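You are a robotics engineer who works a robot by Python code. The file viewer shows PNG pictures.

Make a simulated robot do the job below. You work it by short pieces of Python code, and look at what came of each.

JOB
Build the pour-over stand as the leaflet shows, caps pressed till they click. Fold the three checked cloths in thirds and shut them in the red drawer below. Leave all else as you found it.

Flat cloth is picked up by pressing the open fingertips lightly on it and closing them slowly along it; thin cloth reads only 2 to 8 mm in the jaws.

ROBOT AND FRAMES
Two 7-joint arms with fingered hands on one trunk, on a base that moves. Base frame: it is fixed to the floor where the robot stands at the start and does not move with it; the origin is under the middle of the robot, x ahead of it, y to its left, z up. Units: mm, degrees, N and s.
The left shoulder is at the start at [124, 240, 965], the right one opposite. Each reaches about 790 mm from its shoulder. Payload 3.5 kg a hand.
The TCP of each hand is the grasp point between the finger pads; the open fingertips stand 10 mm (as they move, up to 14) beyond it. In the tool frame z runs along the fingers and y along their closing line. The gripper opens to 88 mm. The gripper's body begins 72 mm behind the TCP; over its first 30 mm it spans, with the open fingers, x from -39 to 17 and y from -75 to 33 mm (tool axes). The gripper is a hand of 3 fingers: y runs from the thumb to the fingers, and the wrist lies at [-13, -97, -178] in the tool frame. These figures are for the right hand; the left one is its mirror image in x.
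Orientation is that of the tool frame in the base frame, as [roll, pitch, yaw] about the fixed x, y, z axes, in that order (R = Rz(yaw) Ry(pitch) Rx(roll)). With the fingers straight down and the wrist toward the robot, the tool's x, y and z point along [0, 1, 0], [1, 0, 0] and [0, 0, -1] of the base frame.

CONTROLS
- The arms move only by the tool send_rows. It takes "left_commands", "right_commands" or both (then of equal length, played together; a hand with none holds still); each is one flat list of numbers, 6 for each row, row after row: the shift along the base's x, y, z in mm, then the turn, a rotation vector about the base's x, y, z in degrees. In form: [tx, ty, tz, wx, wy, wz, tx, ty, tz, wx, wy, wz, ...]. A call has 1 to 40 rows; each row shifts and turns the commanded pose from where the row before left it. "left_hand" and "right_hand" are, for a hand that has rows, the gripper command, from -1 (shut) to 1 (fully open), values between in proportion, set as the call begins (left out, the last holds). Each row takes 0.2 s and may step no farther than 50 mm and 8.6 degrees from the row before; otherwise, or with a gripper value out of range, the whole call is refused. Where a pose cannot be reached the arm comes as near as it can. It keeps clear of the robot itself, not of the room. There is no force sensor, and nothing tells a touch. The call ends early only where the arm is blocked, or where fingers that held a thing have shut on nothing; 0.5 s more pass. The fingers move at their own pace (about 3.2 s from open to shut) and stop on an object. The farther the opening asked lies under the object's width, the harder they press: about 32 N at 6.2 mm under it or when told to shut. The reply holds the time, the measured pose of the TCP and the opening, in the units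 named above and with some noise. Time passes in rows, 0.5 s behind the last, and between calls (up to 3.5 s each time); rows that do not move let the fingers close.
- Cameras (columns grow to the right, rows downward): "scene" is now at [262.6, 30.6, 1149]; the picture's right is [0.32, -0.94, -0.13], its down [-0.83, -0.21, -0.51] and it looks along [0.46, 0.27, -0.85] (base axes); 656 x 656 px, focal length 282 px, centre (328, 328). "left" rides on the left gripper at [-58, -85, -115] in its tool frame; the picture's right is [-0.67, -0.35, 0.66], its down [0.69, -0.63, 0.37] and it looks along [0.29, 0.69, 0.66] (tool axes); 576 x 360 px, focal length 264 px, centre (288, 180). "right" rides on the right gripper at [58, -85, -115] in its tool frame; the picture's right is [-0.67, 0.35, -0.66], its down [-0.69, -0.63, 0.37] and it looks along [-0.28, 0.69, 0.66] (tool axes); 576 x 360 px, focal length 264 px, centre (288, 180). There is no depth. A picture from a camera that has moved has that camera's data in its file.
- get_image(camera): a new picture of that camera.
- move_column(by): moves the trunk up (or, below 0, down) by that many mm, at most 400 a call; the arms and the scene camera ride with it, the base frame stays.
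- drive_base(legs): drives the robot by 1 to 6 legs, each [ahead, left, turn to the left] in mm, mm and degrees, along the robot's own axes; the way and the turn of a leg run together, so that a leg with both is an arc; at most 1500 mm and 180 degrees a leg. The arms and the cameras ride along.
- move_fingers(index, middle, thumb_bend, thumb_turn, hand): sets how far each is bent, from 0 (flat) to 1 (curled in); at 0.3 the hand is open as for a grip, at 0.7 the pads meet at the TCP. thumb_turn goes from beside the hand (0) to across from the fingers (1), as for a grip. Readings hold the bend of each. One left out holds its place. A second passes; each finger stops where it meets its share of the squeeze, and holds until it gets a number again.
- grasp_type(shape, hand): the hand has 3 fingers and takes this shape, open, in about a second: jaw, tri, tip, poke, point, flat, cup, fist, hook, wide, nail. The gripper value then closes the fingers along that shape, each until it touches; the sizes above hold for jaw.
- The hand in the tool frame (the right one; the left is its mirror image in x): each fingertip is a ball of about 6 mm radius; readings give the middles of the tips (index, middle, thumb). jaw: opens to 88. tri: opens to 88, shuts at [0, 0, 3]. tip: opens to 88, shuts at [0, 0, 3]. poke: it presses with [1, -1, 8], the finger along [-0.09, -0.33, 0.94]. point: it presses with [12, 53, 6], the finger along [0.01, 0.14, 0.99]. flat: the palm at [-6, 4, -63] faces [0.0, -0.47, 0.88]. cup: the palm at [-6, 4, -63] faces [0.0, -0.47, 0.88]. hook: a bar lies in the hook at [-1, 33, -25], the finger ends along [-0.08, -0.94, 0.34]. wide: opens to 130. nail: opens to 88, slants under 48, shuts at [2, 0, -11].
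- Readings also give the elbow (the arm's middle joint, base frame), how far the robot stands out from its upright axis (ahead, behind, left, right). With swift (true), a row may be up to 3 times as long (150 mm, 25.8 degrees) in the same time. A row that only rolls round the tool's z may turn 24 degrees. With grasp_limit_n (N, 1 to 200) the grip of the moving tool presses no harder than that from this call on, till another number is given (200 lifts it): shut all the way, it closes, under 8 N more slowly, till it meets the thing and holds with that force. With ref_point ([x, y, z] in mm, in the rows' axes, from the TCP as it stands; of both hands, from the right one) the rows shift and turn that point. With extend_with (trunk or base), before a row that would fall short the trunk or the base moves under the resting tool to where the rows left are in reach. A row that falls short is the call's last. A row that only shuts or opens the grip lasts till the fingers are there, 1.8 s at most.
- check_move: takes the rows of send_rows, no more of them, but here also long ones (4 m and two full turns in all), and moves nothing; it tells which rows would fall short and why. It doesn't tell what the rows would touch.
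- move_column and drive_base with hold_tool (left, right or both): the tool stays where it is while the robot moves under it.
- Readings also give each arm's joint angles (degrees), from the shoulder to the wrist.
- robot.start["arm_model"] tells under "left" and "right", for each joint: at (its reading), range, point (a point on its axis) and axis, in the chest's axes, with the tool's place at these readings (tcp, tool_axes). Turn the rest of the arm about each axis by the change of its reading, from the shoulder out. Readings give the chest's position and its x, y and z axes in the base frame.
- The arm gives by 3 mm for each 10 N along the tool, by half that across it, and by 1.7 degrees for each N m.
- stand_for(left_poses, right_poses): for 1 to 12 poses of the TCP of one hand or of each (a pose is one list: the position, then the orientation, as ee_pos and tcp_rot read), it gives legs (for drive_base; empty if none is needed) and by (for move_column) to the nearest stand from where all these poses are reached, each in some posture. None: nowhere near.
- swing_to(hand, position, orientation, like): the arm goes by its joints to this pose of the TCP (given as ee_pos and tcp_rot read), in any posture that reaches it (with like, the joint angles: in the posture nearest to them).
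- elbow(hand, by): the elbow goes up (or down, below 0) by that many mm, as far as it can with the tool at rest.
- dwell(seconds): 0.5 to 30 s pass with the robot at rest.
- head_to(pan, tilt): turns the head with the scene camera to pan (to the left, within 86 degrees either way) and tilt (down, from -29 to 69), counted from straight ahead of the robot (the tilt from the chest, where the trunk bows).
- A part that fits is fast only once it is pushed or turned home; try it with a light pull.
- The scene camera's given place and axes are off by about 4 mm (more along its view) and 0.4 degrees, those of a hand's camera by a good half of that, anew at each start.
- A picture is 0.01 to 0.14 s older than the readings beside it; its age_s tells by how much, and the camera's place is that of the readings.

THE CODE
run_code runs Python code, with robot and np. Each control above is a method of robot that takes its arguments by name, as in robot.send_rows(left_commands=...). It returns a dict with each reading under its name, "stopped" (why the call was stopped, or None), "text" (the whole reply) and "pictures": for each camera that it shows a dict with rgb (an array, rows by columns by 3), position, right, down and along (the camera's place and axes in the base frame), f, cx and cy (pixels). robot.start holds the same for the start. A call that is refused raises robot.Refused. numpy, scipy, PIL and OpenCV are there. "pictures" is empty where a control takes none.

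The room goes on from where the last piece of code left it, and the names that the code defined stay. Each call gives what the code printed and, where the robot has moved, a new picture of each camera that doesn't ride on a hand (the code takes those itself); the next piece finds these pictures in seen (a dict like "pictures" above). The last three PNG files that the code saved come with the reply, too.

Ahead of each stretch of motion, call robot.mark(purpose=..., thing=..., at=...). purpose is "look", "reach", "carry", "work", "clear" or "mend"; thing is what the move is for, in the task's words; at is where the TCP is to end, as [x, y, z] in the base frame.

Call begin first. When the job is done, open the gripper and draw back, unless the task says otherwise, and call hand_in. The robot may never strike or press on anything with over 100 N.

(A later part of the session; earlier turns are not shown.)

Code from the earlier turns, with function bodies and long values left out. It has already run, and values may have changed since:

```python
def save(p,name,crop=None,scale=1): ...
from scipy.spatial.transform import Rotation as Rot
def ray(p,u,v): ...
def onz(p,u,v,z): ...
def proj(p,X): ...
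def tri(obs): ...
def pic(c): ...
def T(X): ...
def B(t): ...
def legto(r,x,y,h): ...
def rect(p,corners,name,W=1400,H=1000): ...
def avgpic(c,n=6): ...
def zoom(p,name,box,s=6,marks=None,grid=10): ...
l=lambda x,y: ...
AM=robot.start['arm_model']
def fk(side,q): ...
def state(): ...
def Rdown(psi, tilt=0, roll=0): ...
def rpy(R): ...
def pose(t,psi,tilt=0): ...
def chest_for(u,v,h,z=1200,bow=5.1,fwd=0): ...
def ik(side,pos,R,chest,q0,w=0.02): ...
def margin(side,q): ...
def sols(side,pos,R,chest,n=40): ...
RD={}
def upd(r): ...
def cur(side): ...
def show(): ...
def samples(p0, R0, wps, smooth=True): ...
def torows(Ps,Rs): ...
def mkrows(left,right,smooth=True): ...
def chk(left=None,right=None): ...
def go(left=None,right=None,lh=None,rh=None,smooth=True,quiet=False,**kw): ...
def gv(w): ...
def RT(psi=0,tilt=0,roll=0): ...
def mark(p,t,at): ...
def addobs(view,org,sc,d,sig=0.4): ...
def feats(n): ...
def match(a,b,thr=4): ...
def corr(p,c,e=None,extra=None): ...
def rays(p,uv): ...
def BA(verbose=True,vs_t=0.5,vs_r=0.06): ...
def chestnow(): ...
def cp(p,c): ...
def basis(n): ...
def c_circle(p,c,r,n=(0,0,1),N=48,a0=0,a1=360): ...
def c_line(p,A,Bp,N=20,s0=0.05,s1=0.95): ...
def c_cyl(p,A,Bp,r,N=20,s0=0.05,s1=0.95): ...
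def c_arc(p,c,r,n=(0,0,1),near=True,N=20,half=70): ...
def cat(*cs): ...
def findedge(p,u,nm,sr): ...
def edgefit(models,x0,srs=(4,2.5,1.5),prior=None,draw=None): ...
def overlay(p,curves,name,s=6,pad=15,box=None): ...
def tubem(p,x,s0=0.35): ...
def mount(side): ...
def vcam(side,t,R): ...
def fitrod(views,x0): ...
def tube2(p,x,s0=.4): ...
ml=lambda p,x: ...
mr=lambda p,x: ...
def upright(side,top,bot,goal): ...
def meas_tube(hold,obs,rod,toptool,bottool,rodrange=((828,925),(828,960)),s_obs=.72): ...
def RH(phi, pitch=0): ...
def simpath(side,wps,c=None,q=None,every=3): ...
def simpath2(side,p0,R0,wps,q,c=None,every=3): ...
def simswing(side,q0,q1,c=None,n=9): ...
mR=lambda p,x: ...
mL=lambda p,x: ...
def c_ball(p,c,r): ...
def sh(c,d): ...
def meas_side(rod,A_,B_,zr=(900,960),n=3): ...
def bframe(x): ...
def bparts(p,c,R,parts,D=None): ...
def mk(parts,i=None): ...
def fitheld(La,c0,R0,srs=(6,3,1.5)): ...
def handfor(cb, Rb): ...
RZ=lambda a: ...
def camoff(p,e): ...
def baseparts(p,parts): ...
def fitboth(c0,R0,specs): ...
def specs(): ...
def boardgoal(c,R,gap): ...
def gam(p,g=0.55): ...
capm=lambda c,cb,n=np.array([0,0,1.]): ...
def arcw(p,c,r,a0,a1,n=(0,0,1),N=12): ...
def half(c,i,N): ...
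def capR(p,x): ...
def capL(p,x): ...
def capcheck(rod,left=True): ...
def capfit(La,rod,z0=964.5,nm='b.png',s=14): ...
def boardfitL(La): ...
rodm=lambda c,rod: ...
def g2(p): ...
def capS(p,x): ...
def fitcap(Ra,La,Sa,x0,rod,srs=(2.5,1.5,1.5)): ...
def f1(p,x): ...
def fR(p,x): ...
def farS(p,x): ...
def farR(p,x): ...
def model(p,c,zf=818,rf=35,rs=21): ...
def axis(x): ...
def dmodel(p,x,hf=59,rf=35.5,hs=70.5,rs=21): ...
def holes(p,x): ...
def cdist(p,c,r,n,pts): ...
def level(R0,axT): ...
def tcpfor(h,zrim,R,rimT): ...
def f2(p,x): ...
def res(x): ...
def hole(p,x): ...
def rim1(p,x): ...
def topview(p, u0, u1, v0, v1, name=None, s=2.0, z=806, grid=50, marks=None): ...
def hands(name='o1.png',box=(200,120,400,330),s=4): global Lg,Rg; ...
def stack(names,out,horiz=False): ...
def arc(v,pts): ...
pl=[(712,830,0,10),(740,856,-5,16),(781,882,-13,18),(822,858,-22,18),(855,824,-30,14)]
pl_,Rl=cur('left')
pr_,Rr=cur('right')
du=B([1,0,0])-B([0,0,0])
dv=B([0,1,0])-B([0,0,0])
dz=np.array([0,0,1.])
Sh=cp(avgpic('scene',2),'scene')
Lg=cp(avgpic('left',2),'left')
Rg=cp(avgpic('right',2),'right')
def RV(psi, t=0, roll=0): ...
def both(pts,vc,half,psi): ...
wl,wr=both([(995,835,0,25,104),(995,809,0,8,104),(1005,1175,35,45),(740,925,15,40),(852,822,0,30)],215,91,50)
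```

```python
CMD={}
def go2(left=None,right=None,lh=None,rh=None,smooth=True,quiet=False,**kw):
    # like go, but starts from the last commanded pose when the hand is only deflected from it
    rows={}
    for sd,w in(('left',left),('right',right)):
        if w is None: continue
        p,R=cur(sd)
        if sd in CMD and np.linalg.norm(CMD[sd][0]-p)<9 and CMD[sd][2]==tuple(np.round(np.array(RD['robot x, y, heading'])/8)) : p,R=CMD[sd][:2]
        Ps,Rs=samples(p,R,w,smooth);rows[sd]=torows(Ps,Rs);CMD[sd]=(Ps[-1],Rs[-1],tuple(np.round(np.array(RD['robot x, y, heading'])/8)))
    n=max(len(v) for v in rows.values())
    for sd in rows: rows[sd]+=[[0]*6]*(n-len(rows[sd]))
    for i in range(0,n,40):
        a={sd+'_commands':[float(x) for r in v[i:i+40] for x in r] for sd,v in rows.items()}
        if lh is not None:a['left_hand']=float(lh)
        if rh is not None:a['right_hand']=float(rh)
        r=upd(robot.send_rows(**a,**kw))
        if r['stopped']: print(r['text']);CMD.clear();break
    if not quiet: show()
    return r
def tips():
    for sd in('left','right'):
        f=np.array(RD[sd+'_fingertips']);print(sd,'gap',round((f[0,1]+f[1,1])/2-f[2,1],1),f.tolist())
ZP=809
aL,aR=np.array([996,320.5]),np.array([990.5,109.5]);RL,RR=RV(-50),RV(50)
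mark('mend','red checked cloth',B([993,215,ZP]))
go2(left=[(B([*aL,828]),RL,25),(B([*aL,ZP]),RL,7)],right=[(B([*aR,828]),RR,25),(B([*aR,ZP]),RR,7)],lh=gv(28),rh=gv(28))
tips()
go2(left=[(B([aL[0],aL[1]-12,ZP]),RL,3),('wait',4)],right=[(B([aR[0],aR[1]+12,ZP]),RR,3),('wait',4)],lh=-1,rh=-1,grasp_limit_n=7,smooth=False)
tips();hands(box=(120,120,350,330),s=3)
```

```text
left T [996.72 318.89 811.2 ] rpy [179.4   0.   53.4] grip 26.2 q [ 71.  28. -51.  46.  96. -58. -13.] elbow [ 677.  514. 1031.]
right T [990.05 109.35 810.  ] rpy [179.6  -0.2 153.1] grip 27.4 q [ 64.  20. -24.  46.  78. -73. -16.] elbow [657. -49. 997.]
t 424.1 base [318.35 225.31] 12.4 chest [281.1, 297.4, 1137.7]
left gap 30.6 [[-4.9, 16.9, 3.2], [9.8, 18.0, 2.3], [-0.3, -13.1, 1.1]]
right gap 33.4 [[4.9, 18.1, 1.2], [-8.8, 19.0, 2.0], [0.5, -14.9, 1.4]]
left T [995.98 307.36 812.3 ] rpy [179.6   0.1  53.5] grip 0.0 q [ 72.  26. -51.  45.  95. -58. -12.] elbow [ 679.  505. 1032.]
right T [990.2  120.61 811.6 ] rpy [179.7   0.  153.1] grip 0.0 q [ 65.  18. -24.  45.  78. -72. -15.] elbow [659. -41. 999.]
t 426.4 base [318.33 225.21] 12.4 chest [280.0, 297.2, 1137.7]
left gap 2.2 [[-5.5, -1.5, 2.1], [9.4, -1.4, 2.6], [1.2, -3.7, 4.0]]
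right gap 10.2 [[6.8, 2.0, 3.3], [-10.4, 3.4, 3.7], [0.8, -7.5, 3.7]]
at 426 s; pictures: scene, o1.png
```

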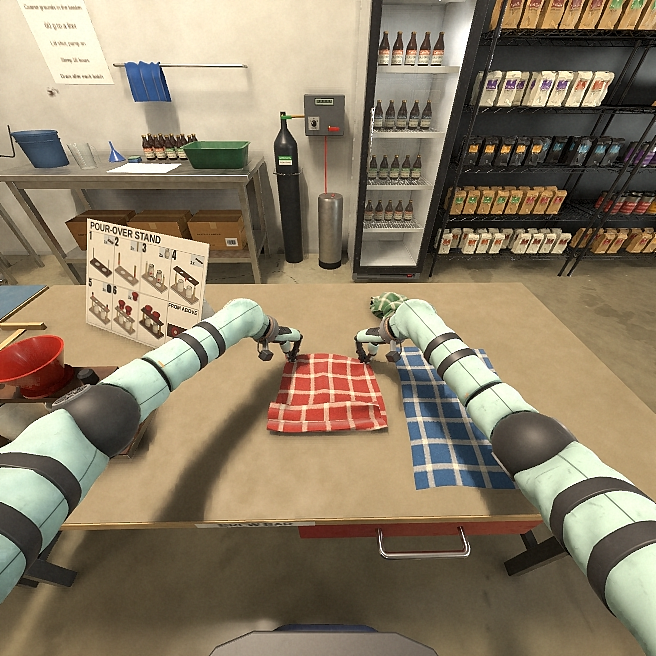

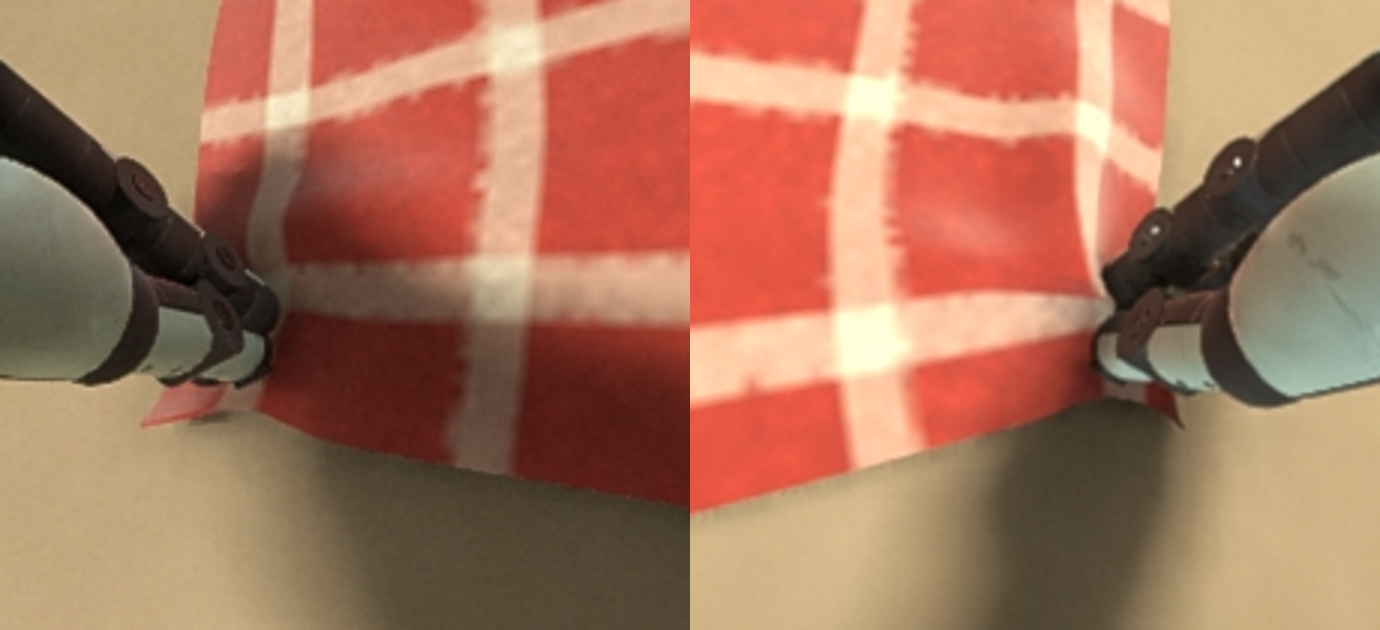

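```python
go2(left=[(B([aL[0],aL[1]-12,818]),RL,9),(B([aL[0]-4,aL[1]-12,826]),RL,5),('wait',3)],lh=gv(38),smooth=False)
tips()
Lg=cp(avgpic('left',2),'left');Sh=cp(avgpic('scene',2),'scene')
topview(Lg,920,1060,230,370,'a.png',s=5,z=805);topview(Sh,920,1060,230,370,'b.png',s=5,z=805);stack(['a.png','b.png'],'o1.png',True)
```

```text
left T [992.18 308.24 826.2 ] rpy [179.6   0.   53.5] grip 35.6 q [ 71.  29. -52.  51.  94. -60.  -7.] elbow [ 679.  518. 1036.]
right T [990.88 120.86 811.6 ] rpy [179.7   0.  153.2] grip 0.0 q [ 65.  19. -24.  46.  78. -72. -15.] elbow [659. -42. 999.]
t 427.8 base [318.35 225.31] 12.4 chest [281.5, 297.7, 1137.6]
left gap 51.4 [[-4.4, 25.5, 2.8], [10.3, 24.7, 3.1], [-0.1, -26.3, 2.8]]
right gap 10.2 [[6.8, 2.0, 3.3], [-10.4, 3.4, 3.7], [0.8, -7.5, 3.7]]
at 428 s; pictures: scene, o1.png
```

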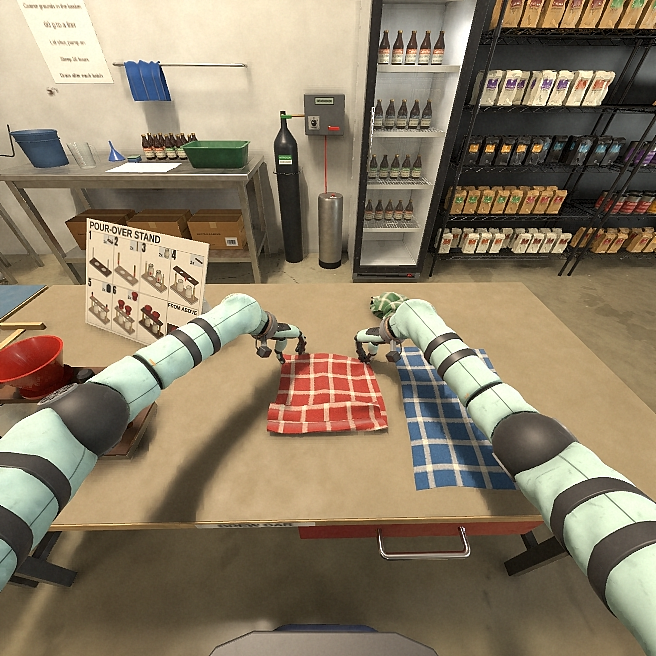

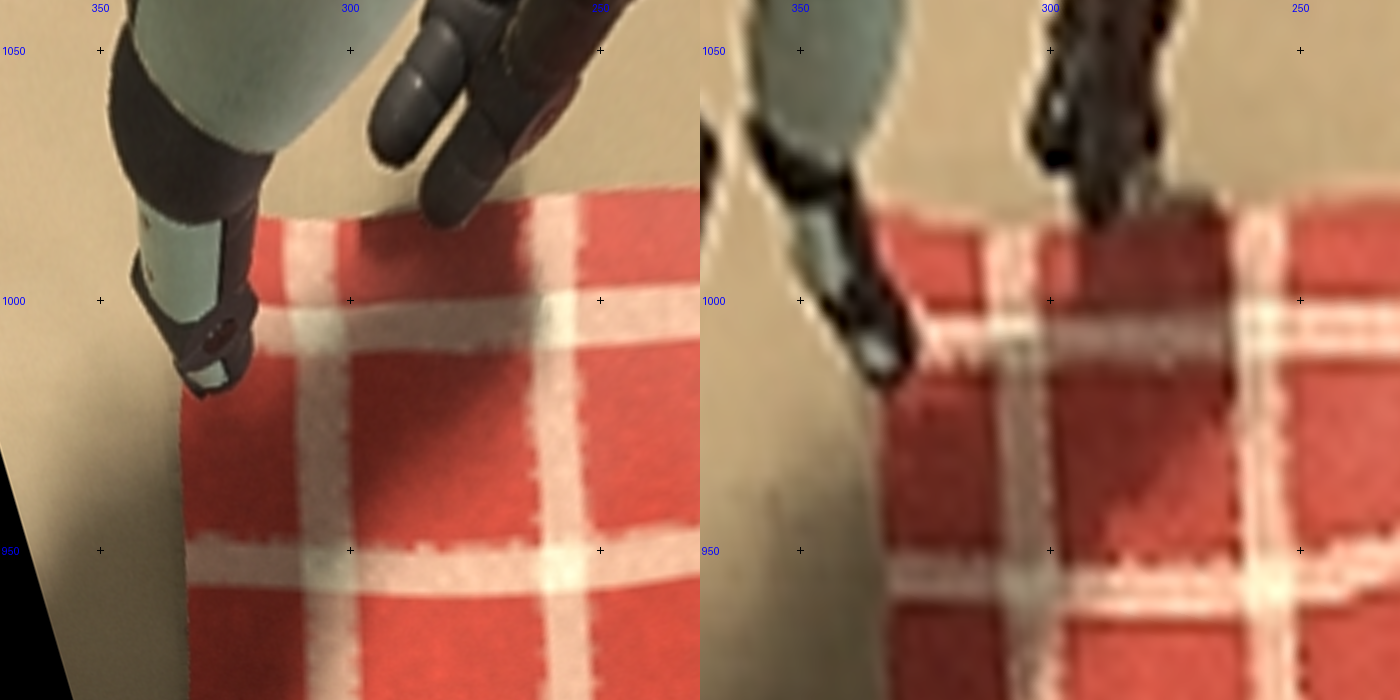

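```python
aL=np.array([993.5,310])
go2(left=[(B([*aL,809.5]),RL,6)]);tips()
go2(left=[(B([aL[0],aL[1]-10,809.5]),RL,2),('wait',5)],lh=-1,grasp_limit_n=7,smooth=False)
tips();hands(box=(120,120,350,330),s=3)
```

```text
left T [993.91 309.48 812.2 ] rpy [179.5   0.1  53.5] grip 36.1 q [ 71.  27. -51.  48.  94. -58. -11.] elbow [ 677.  511. 1031.]
right T [990.64 120.71 811.6 ] rpy [179.7   0.  153.2] grip 0.0 q [ 65.  19. -24.  46.  78. -72. -15.] elbow [659. -42. 999.]
t 429.0 base [318.35 225.31] 12.4 chest [281.1, 297.4, 1137.7]
left gap 51.4 [[-4.4, 25.5, 2.8], [10.3, 24.7, 3.1], [-0.1, -26.3, 2.8]]
right gap 10.2 [[6.8, 2.0, 3.3], [-10.4, 3.4, 3.7], [0.8, -7.5, 3.7]]
left T [994.08 299.18 812.4 ] rpy [179.6   0.1  53.5] grip 0.0 q [ 72.  26. -51.  46.  94. -58. -10.] elbow [ 679.  502. 1031.]
right T [990.45 120.76 811.6 ] rpy [179.7   0.  153.2] grip 0.0 q [ 65.  18. -24.  45.  78. -72. -15.] elbow [659. -41. 999.]
t 431.0 base [318.33 225.21] 12.4 chest [280.5, 297.2, 1137.7]
left gap 9.6 [[-4.5, 2.6, 3.1], [9.1, -1.2, 2.3], [-0.5, -8.9, 3.4]]
right gap 10.2 [[6.8, 2.0, 3.3], [-10.4, 3.4, 3.7], [0.8, -7.5, 3.7]]
at 431 s; pictures: scene, o1.png
```

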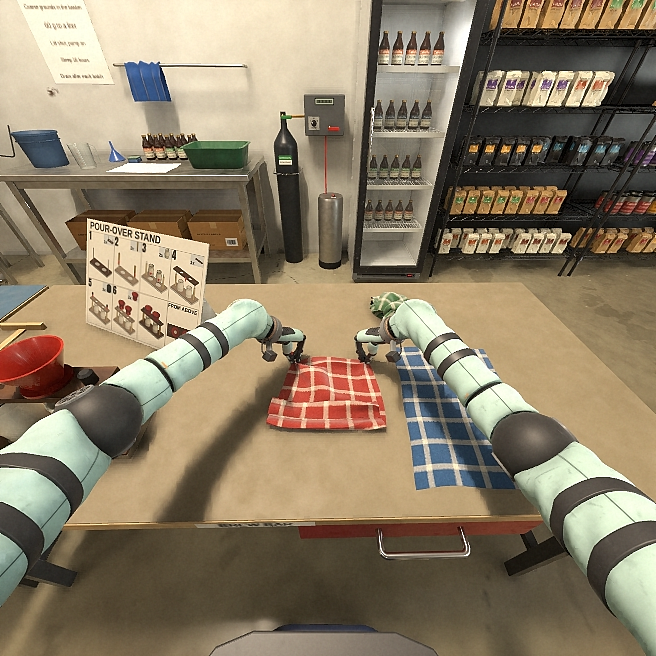

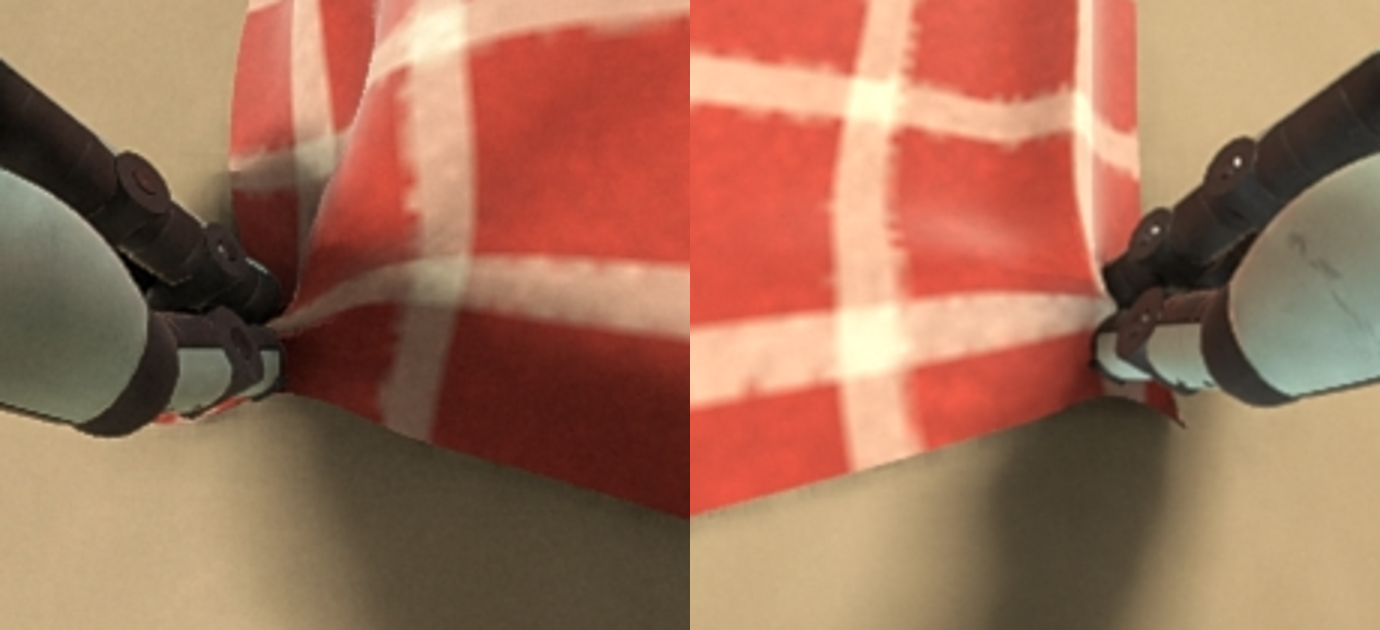

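```python
wl,wr=both([(993,835,0,10),(1000,1000,20,32),(1005,1190,35,32)],212,89.5,50)
go2(left=wl,right=wr,lh=-1,rh=-1,grasp_limit_n=10)
tips()
Sh=cp(avgpic('scene',2),'scene');zoom(Sh,'o2.png',(200,150,460,450),4,grid=50)
hands(box=(0,0,576,360),s=1)
```

```text
left T [1005.54  301.23 1190.  ] rpy [155.7 -25.7  58.6] grip 0.0 q [ 93.  47. -45.  80.  82. -67.  14.] elbow [ 682.  573. 1180.]
right T [1003.52  122.23 1189.5 ] rpy [155.6  26.  147.8] grip 0.0 q [ 82.  34. -19.  80.  76. -85.   5.] elbow [ 685.  -91. 1114.]
t 435.8 base [318.35 225.31] 12.4 chest [282.2, 297.8, 1138.2]
left gap 6.4 [[-7.6, 2.0, 4.4], [9.2, 1.7, 2.5], [1.9, -4.5, 1.3]]
right gap 8.6 [[7.5, 1.7, 3.1], [-8.5, 1.7, 3.4], [0.9, -6.9, 3.2]]
at 438 s; pictures: scene, o2.png, o1.png
```

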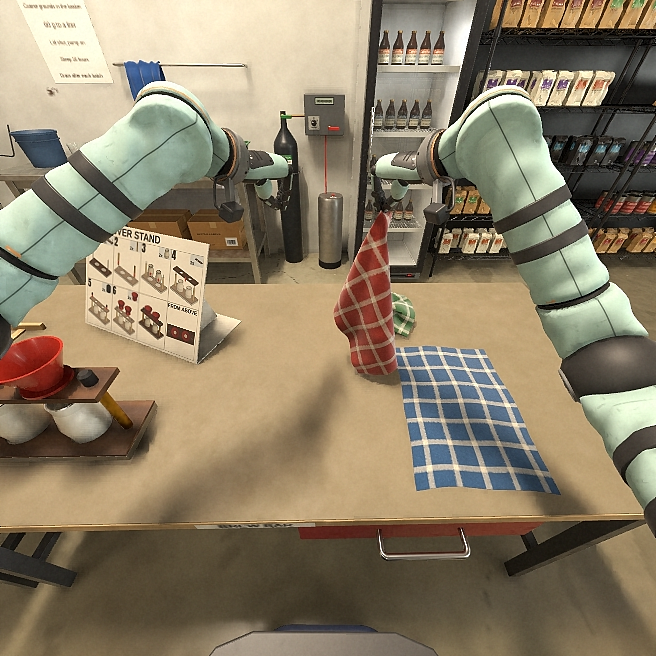

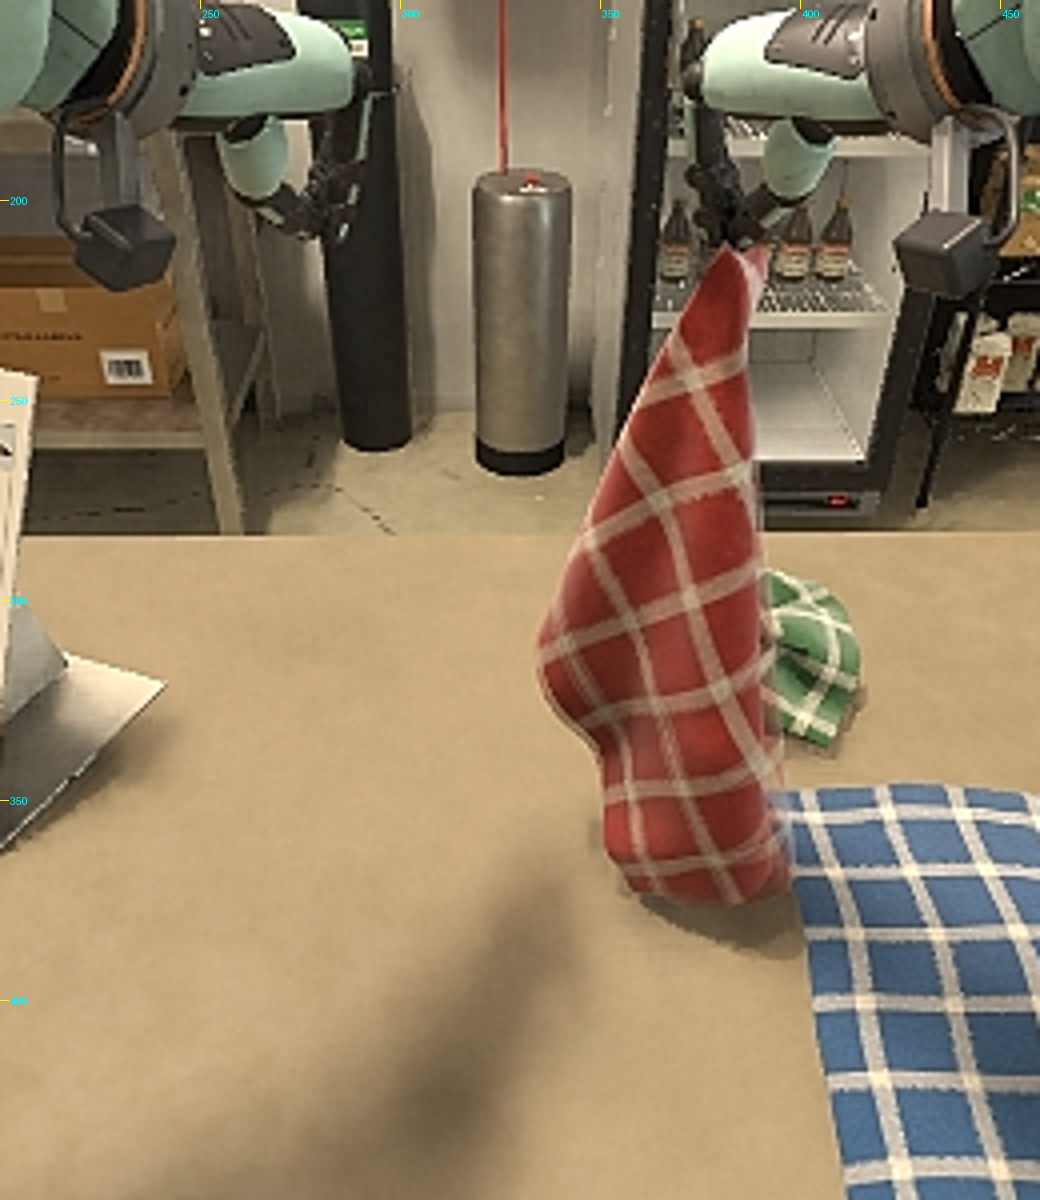

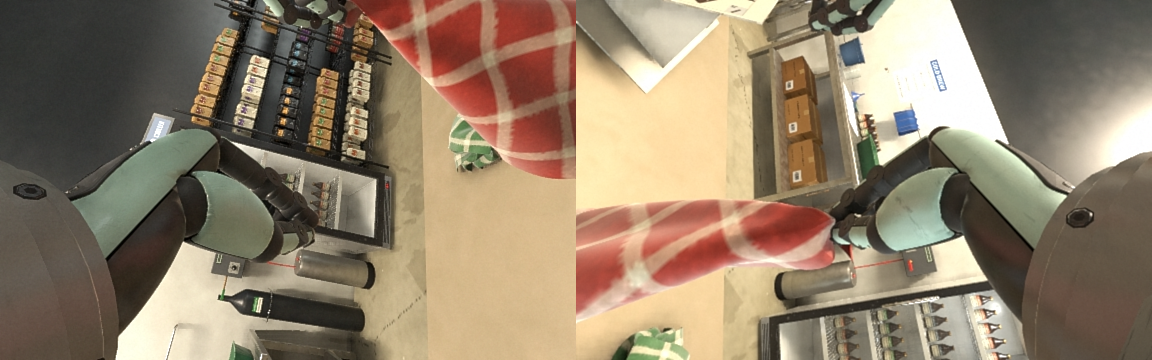

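```python
Lg=cp(avgpic('left',3),'left');Rg=cp(avgpic('right',3),'right');Sh=cp(avgpic('scene',4),'scene')
zoom(Lg,'o1.png',(250,0,576,250),4,grid=50);zoom(Rg,'o2.png',(0,150,330,360),4,grid=50);zoom(Sh,'o3.png',(320,190,420,390),7,grid=20)
print(T(Lg['position']),T(Rg['position']),T(Sh['position']))
```

```text
[ 859.16  332.19 1229.03] [ 853.82   89.86 1227.55] [ 493.62  223.49 1346.35]
at 441 s; pictures: o1.png, o2.png, o3.png
```

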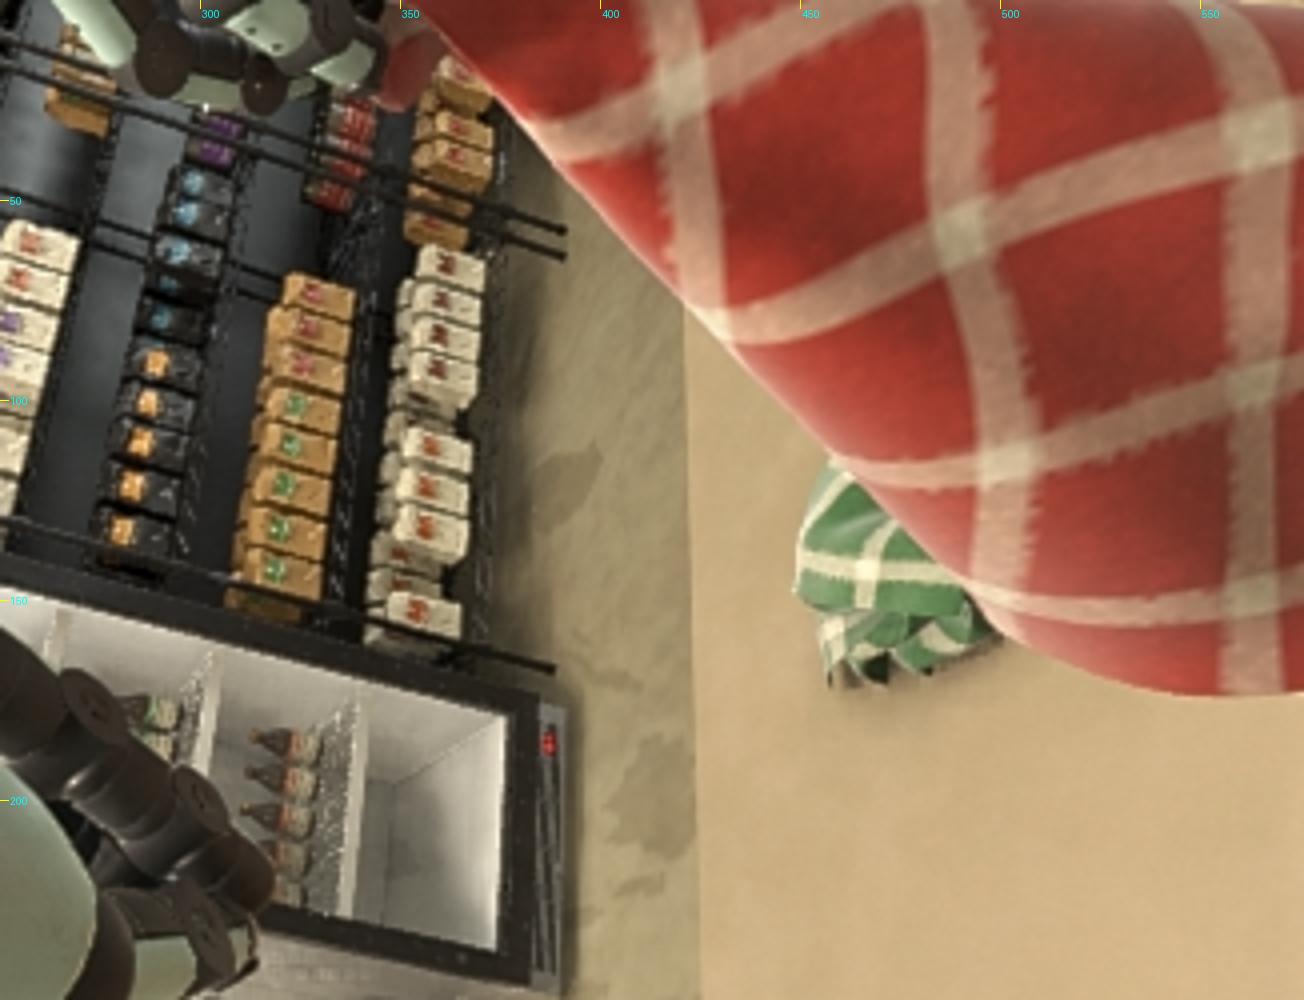

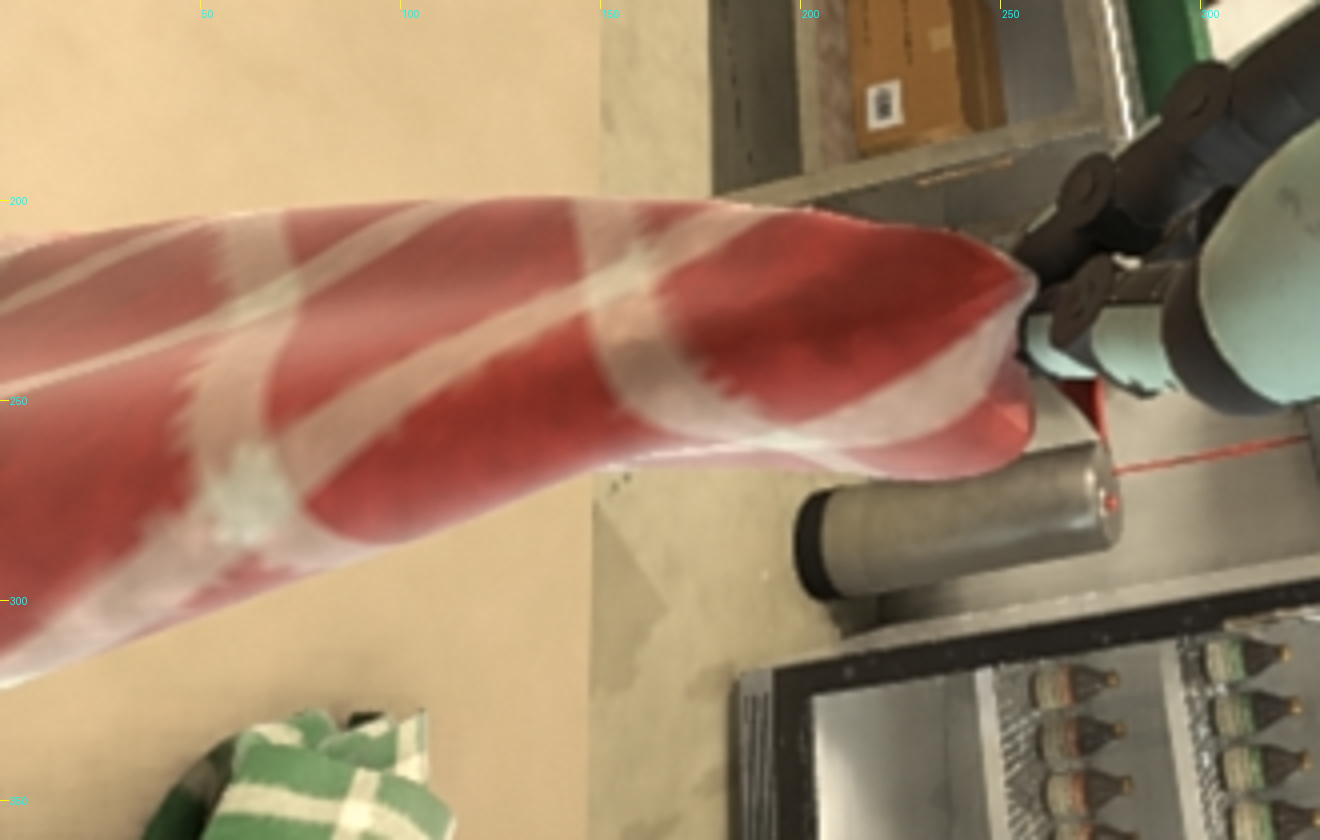

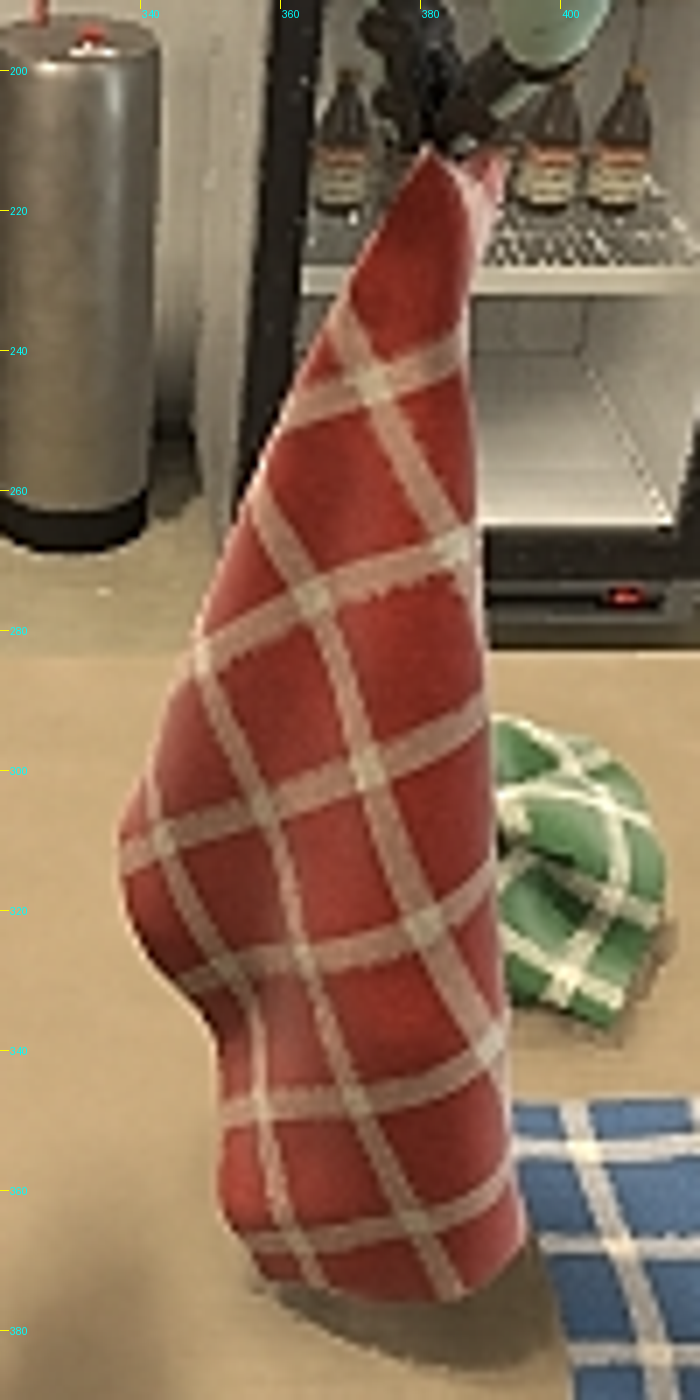

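```python
def Rz(a): return Rot.from_euler('z',a,degrees=True).as_matrix()
pr_,Rr=cur('right')
for a in (110,130):
    wr=[(B([980,125,1235]),Rz(10)@Rr,25),(B([790,170,1235]),Rz(a)@Rr,20,6)]
    chk(right=wr);simpath('right',wr,every=5)
def Rax(z,y):
    z=np.array(z,float);y=np.array(y,float);z/=np.linalg.norm(z);y-=z*(y@z);y/=np.linalg.norm(y);M=np.c_[np.cross(y,z),y,z]
    return Rz(13.1)@M
RLv=Rax([-.3,-.55,-.78],[.6,-.8,0])
wl=[(B([850,370,1050]),RLv,20)]
chk(left=wl);simpath('left',wl,every=5)
vc=vcam('left',B([850,370,1050]),RLv);print(T(vc['position']),proj(vc,B([790,170,1000])),proj(vc,B([790,170,850])),proj(vc,B([790,170,1150])))
```

```text
20 right hand would fall short: row 16, 17, 18, 19, 20 (row 16: joint 5 at its end (1 is at the shoulder); short by 11.0 mm and 6.0 degrees; another posture of the arm reaches the last pose; with extend_with the robot looks for a place from which the rows are in reach)
right fingertips at the last pose, as now bent (base frame): [[728.0, 338.0, 1230.0], [730.0, 353.0, 1238.0], [735.0, 344.0, 1231.0]]
0 [1004.  122. 1190.] [ 83.  33. -19.  78.  75. -84.   4.] 0.0 elb [ 687.  -89. 1113.] wr [ 859.   38. 1305.]
5 [ 958.  130. 1235.] [ 86.  35. -12.  75. 101. -94. -12.] 0.0 elb [ 687.  -94. 1136.] wr [ 855.   -1. 1350.]
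10 [ 902.  144. 1235.] [  88.   34.   -8.   67.  132. -111.  -25.] 0.0 elb [ 689.  -87. 1142.] wr [ 876.  -22. 1350.]
15 [ 846.  157. 1235.] [  92.   25.   -1.   57.  163. -145.  -17.] 4.3 elb [ 697.  -44. 1152.] wr [ 902.    0. 1349.]
20 [ 790.  170. 1235.] [  85.   23.   -5.   76.  163. -134.  -25.] 82.2 elb [ 695.  -40. 1110.] wr [ 855.   46. 1333.]
23 right hand would fall short: row 15, 16, 17, 18, 19, 20, 21, 22, 23 (row 15: joint 5 at its end (1 is at the shoulder); short by 5.0 mm and 3.0 degrees; no clear posture reaches the last pose from here; it does with the base 100.0 mm ahead and 0.0 to the left; it does with the tool turned by [4.0, -27.0, -13.0] degrees about the base axes; with extend_with the robot looks for a place from which the rows are in reach)
right fingertips at the last pose, as now bent (base frame): [[729.0, 338.0, 1230.0], [726.0, 352.0, 1238.0], [735.0, 346.0, 1231.0]]
0 [1004.  122. 1190.] [ 83.  33. -19.  78.  75. -84.   4.] 0.0 elb [ 687.  -89. 1113.] wr [ 859.   38. 1305.]
5 [ 961.  130. 1235.] [ 86.  35. -12.  74. 101. -94. -13.] 0.0 elb [ 687.  -93. 1138.] wr [ 858.   -2. 1350.]
10 [ 914.  141. 1235.] [  89.   33.   -8.   62.  133. -113.  -28.] 0.0 elb [ 691.  -80. 1151.] wr [ 891.  -25. 1350.]
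15 [ 866.  152. 1235.] [  96.   24.    1.   47.  163. -152.  -18.] 9.4 elb [ 698.  -32. 1171.] wr [ 922.   -3. 1348.]
20 [ 818.  163. 1235.] [  87.   22.   -3.   67.  163. -139.  -28.] 92.7 elb [ 697.  -32. 1124.] wr [ 880.   41. 1333.]
23 [ 790.  170. 1235.] [  85.   22.   -8.   77.  163. -133.  -35.] 139.8 elb [ 696.  -33. 1109.] wr [ 849.   71. 1328.]
12 every row is in reach
left fingertips at the last pose, as now bent (base frame): [[742.0, 546.0, 1051.0], [750.0, 556.0, 1042.0], [741.0, 555.0, 1046.0]]
0 [1006.  301. 1190.] [ 93.  47. -45.  79.  82. -66.  12.] 0.0 elb [ 683.  571. 1178.] wr [ 861.  385. 1306.]
5 [ 941.  330. 1132.] [ 82.  56. -41.  87. 107. -69.  17.] 0.0 elb [ 657.  625. 1147.] wr [ 852.  452. 1267.]
10 [ 876.  359. 1073.] [ 68.  61. -36.  91. 130. -71.  17.] 0.0 elb [ 620.  666. 1105.] wr [ 847.  516. 1197.]
12 [ 850.  370. 1050.] [ 61.  62. -34.  91. 139. -72.  16.] 0.0 elb [ 603.  679. 1085.] wr [ 844.  540. 1161.]
[ 787.33  463.83 1156.22] [432.51 147.11] [421.26 242.01] [452.41 -20.81]
at 441 s; pictures: scene
```

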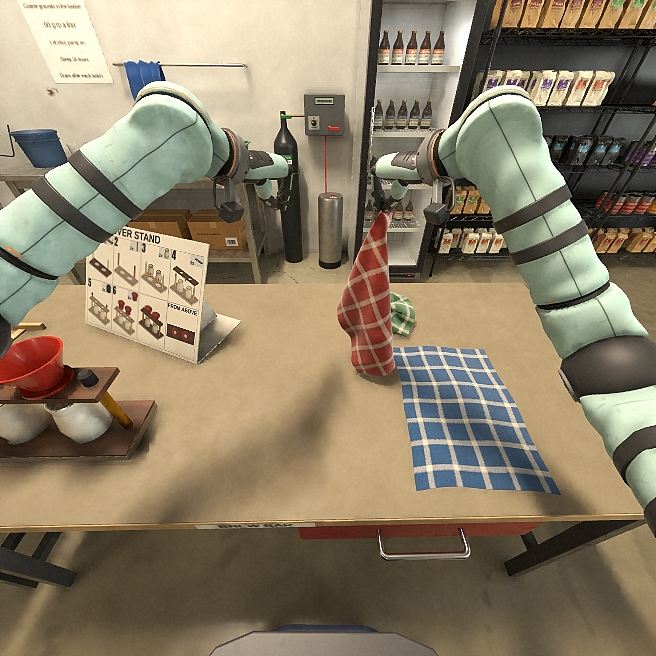

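```python
rng=np.random.default_rng(0)
def sols(side,pos,R,c,n=40):
    rg=np.array(AM[side]['range']);out=[]
    for i in range(n):
        q0=np.array(RD[side+'_joint angles'])+rng.normal(0,40,7)
        q,e,pts=ik(side,pos,R,c,q0,w=0.005)
        if e<1: out.append((q,T(pts[3]),min((q-rg[:,0]).min(),(rg[:,1]-q).min())))
    return sorted(out,key=lambda o:-o[2])
c=chestnow()
for a in (100,125):
  for nm,R in (('tilt35',Rz(a)@Rr),('tilt15',Rz(a)@RV(50,15))):
    for cz,cc in ((1138,c),(1290,chest_for(318,225,-.7,1290,2,-10))):
        o=sols('right',B([780,170,1235]),R,cc,14)
        print(a,nm,cz,[(q.round(0).tolist(),e.round(0).tolist()) for q,e,m in o[:2]])
```

```text
100 tilt35 1138 [([144.0, 38.0, -146.0, 62.0, -90.0, -136.0, -87.0], [611.0, -32.0, 1371.0])]
100 tilt35 1290 [([94.0, 43.0, -83.0, 63.0, -156.0, -113.0, -86.0], [643.0, -109.0, 1355.0])]
100 tilt15 1138 [([120.0, 43.0, -77.0, 56.0, -149.0, -137.0, -44.0], [660.0, -68.0, 1292.0]), ([105.0, 33.0, -37.0, 56.0, -154.0, -163.0, -6.0], [688.0, -47.0, 1226.0])]
100 tilt15 1290 [([119.0, 35.0, -123.0, 62.0, -140.0, -112.0, -93.0], [628.0, -39.0, 1452.0])]
125 tilt35 1138 []
125 tilt35 1290 []
125 tilt15 1138 []
125 tilt15 1290 [([110.0, 25.0, -105.0, 43.0, -82.0, 154.0, -24.0], [650.0, 2.0, 1399.0]), ([104.0, 26.0, -87.0, 43.0, -136.0, -163.0, -58.0], [656.0, -8.0, 1376.0])]
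at 441 s; pictures: none, as the robot has not moved
```

```python
def RLside(p,yaw=0):
    # left hand pointing right, pitched p below the horizontal; closing line along u (turned by yaw)
    return Rz(yaw)@Rax([0,-np.cos(np.radians(p)),-np.sin(np.radians(p))],[1,0,0])
def RRside(p,yaw=0):
    return Rz(yaw)@Rax([0,np.cos(np.radians(p)),-np.sin(np.radians(p))],[1,0,0])
wr=[(B([985,135,1255]),Rr,22),(B([870,165,1268]),Rr,14)]
wl=[(B([900,340,1040]),RLside(45,15),35),(B([860,320,935]),RLside(30,15),25)]
chk(left=wl,right=wr);simpath('left',wl+[(B([870,170,885]),RLside(30,15),25)],every=3);simpath('right',wr,every=6)
```

```text
17 every row is in reach
left fingertips at the last pose, as now bent (base frame): [[769.0, 504.0, 939.0], [765.0, 510.0, 926.0], [761.0, 505.0, 932.0]]
right fingertips at the last pose, as now bent (base frame): [[806.0, 364.0, 1263.0], [820.0, 356.0, 1271.0], [809.0, 354.0, 1263.0]]
0 [1006.  301. 1190.] [ 93.  47. -45.  79.  82. -66.  12.] 0.0 elb [ 683.  571. 1178.] wr [ 861.  385. 1306.]
3 [ 979.  311. 1152.] [ 86.  51. -44.  89.  79. -68.  41.] 0.0 elb [ 671.  599. 1155.] wr [ 840.  398. 1272.]
6 [ 953.  321. 1115.] [ 79.  55. -43.  98.  76. -70.  67.] 0.0 elb [ 656.  625. 1130.] wr [ 819.  413. 1236.]
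9 [ 926.  330. 1078.] [ 70.  57. -40. 106.  74. -71.  92.] 0.0 elb [ 636.  648. 1103.] wr [ 796.  429. 1197.]
12 [ 900.  340. 1040.] [ 61.  59. -37. 113.  71. -71. 114.] 0.0 elb [ 611.  668. 1074.] wr [ 772.  445. 1157.]
15 [876. 328. 977.] [ 45.  55. -35. 118.  53. -58. 116.] 0.0 elb [ 573.  672. 1009.] wr [ 743.  449. 1071.]
18 [861. 299. 928.] [ 36.  46. -35. 116.  39. -50. 116.] 0.0 elb [549. 648. 952.] wr [ 726.  428. 1006.]
21 [866. 234. 906.] [ 38.  34. -39. 110.  30. -55. 118.] 0.0 elb [565. 590. 921.] wr [731. 364. 984.]
24 [870. 170. 885.] [ 41.  22. -42. 102.  22. -55. 119.] 0.0 elb [576. 531. 903.] wr [735. 300. 963.]
0 [1004.  122. 1190.] [ 83.  33. -19.  78.  75. -84.   4.] 0.0 elb [ 687.  -89. 1113.] wr [ 859.   38. 1305.]
6 [ 959.  142. 1258.] [ 90.  35. -19.  83.  81. -95.  16.] 0.0 elb [ 690.  -84. 1157.] wr [ 815.   58. 1373.]
12 [ 883.  162. 1267.] [  91.   39.  -22.  100.   88. -105.   35.] 0.0 elb [ 684. -102. 1164.] wr [ 738.   78. 1382.]
13 [ 870.  165. 1268.] [  91.   40.  -22.  102.   89. -107.   38.] 0.0 elb [ 684. -104. 1168.] wr [ 726.   81. 1383.]
at 441 s; pictures: scene
```

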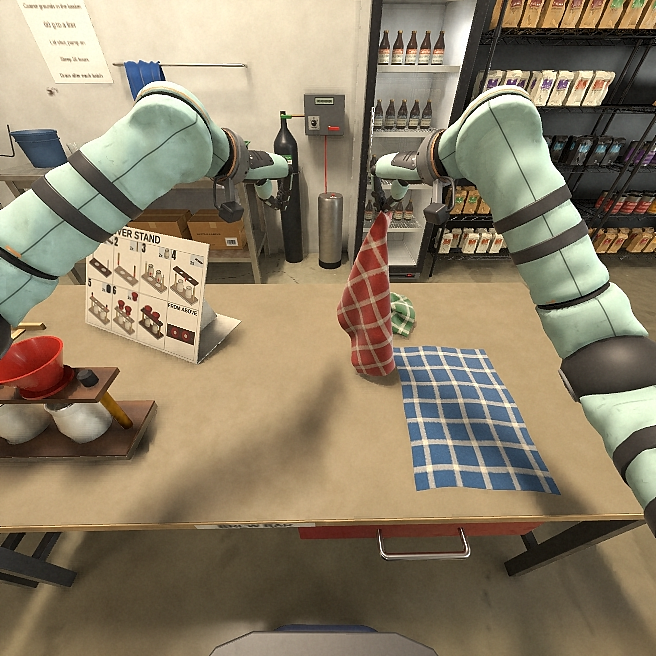

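```python
mark('mend','red checked cloth',B([870,170,885]))
go2(left=wl,right=wr,lh=gv(55))
tips()
def look3(sbox=(250,120,450,450),ss=3,n=2):
    global Lg,Rg,Sh
    Lg=cp(avgpic('left',n),'left');Rg=cp(pic('right'),'right');Sh=cp(avgpic('scene',n),'scene')
    zoom(Lg,'a.png',(0,0,576,360),2,grid=50);zoom(Rg,'b.png',(0,0,576,360),2,grid=50);stack(['a.png','b.png'],'o1.png')
    zoom(Sh,'o2.png',sbox,ss,grid=20)
look3()
```

```text
left T [860.66 320.16 935.1 ] rpy [-179.6   60.   118.7] grip 55.9 q [ 36.  52. -35. 118.  40. -48. 118.] elbow [544. 671. 974.]
right T [ 868.77  165.71 1268.  ] rpy [155.6  26.  147.8] grip 0.0 q [  91.   40.  -22.  103.   90. -108.   39.] elbow [ 683. -104. 1169.]
t 444.7 base [318.35 225.31] 12.4 chest [281.2, 298.0, 1137.7]
left gap 68.2 [[-5.9, 34.4, 5.0], [10.6, 33.2, 3.1], [0.0, -34.4, 3.4]]
right gap 8.6 [[7.5, 1.7, 3.1], [-8.5, 1.7, 3.4], [0.9, -6.9, 3.2]]
at 447 s; pictures: scene, o1.png, o2.png
```

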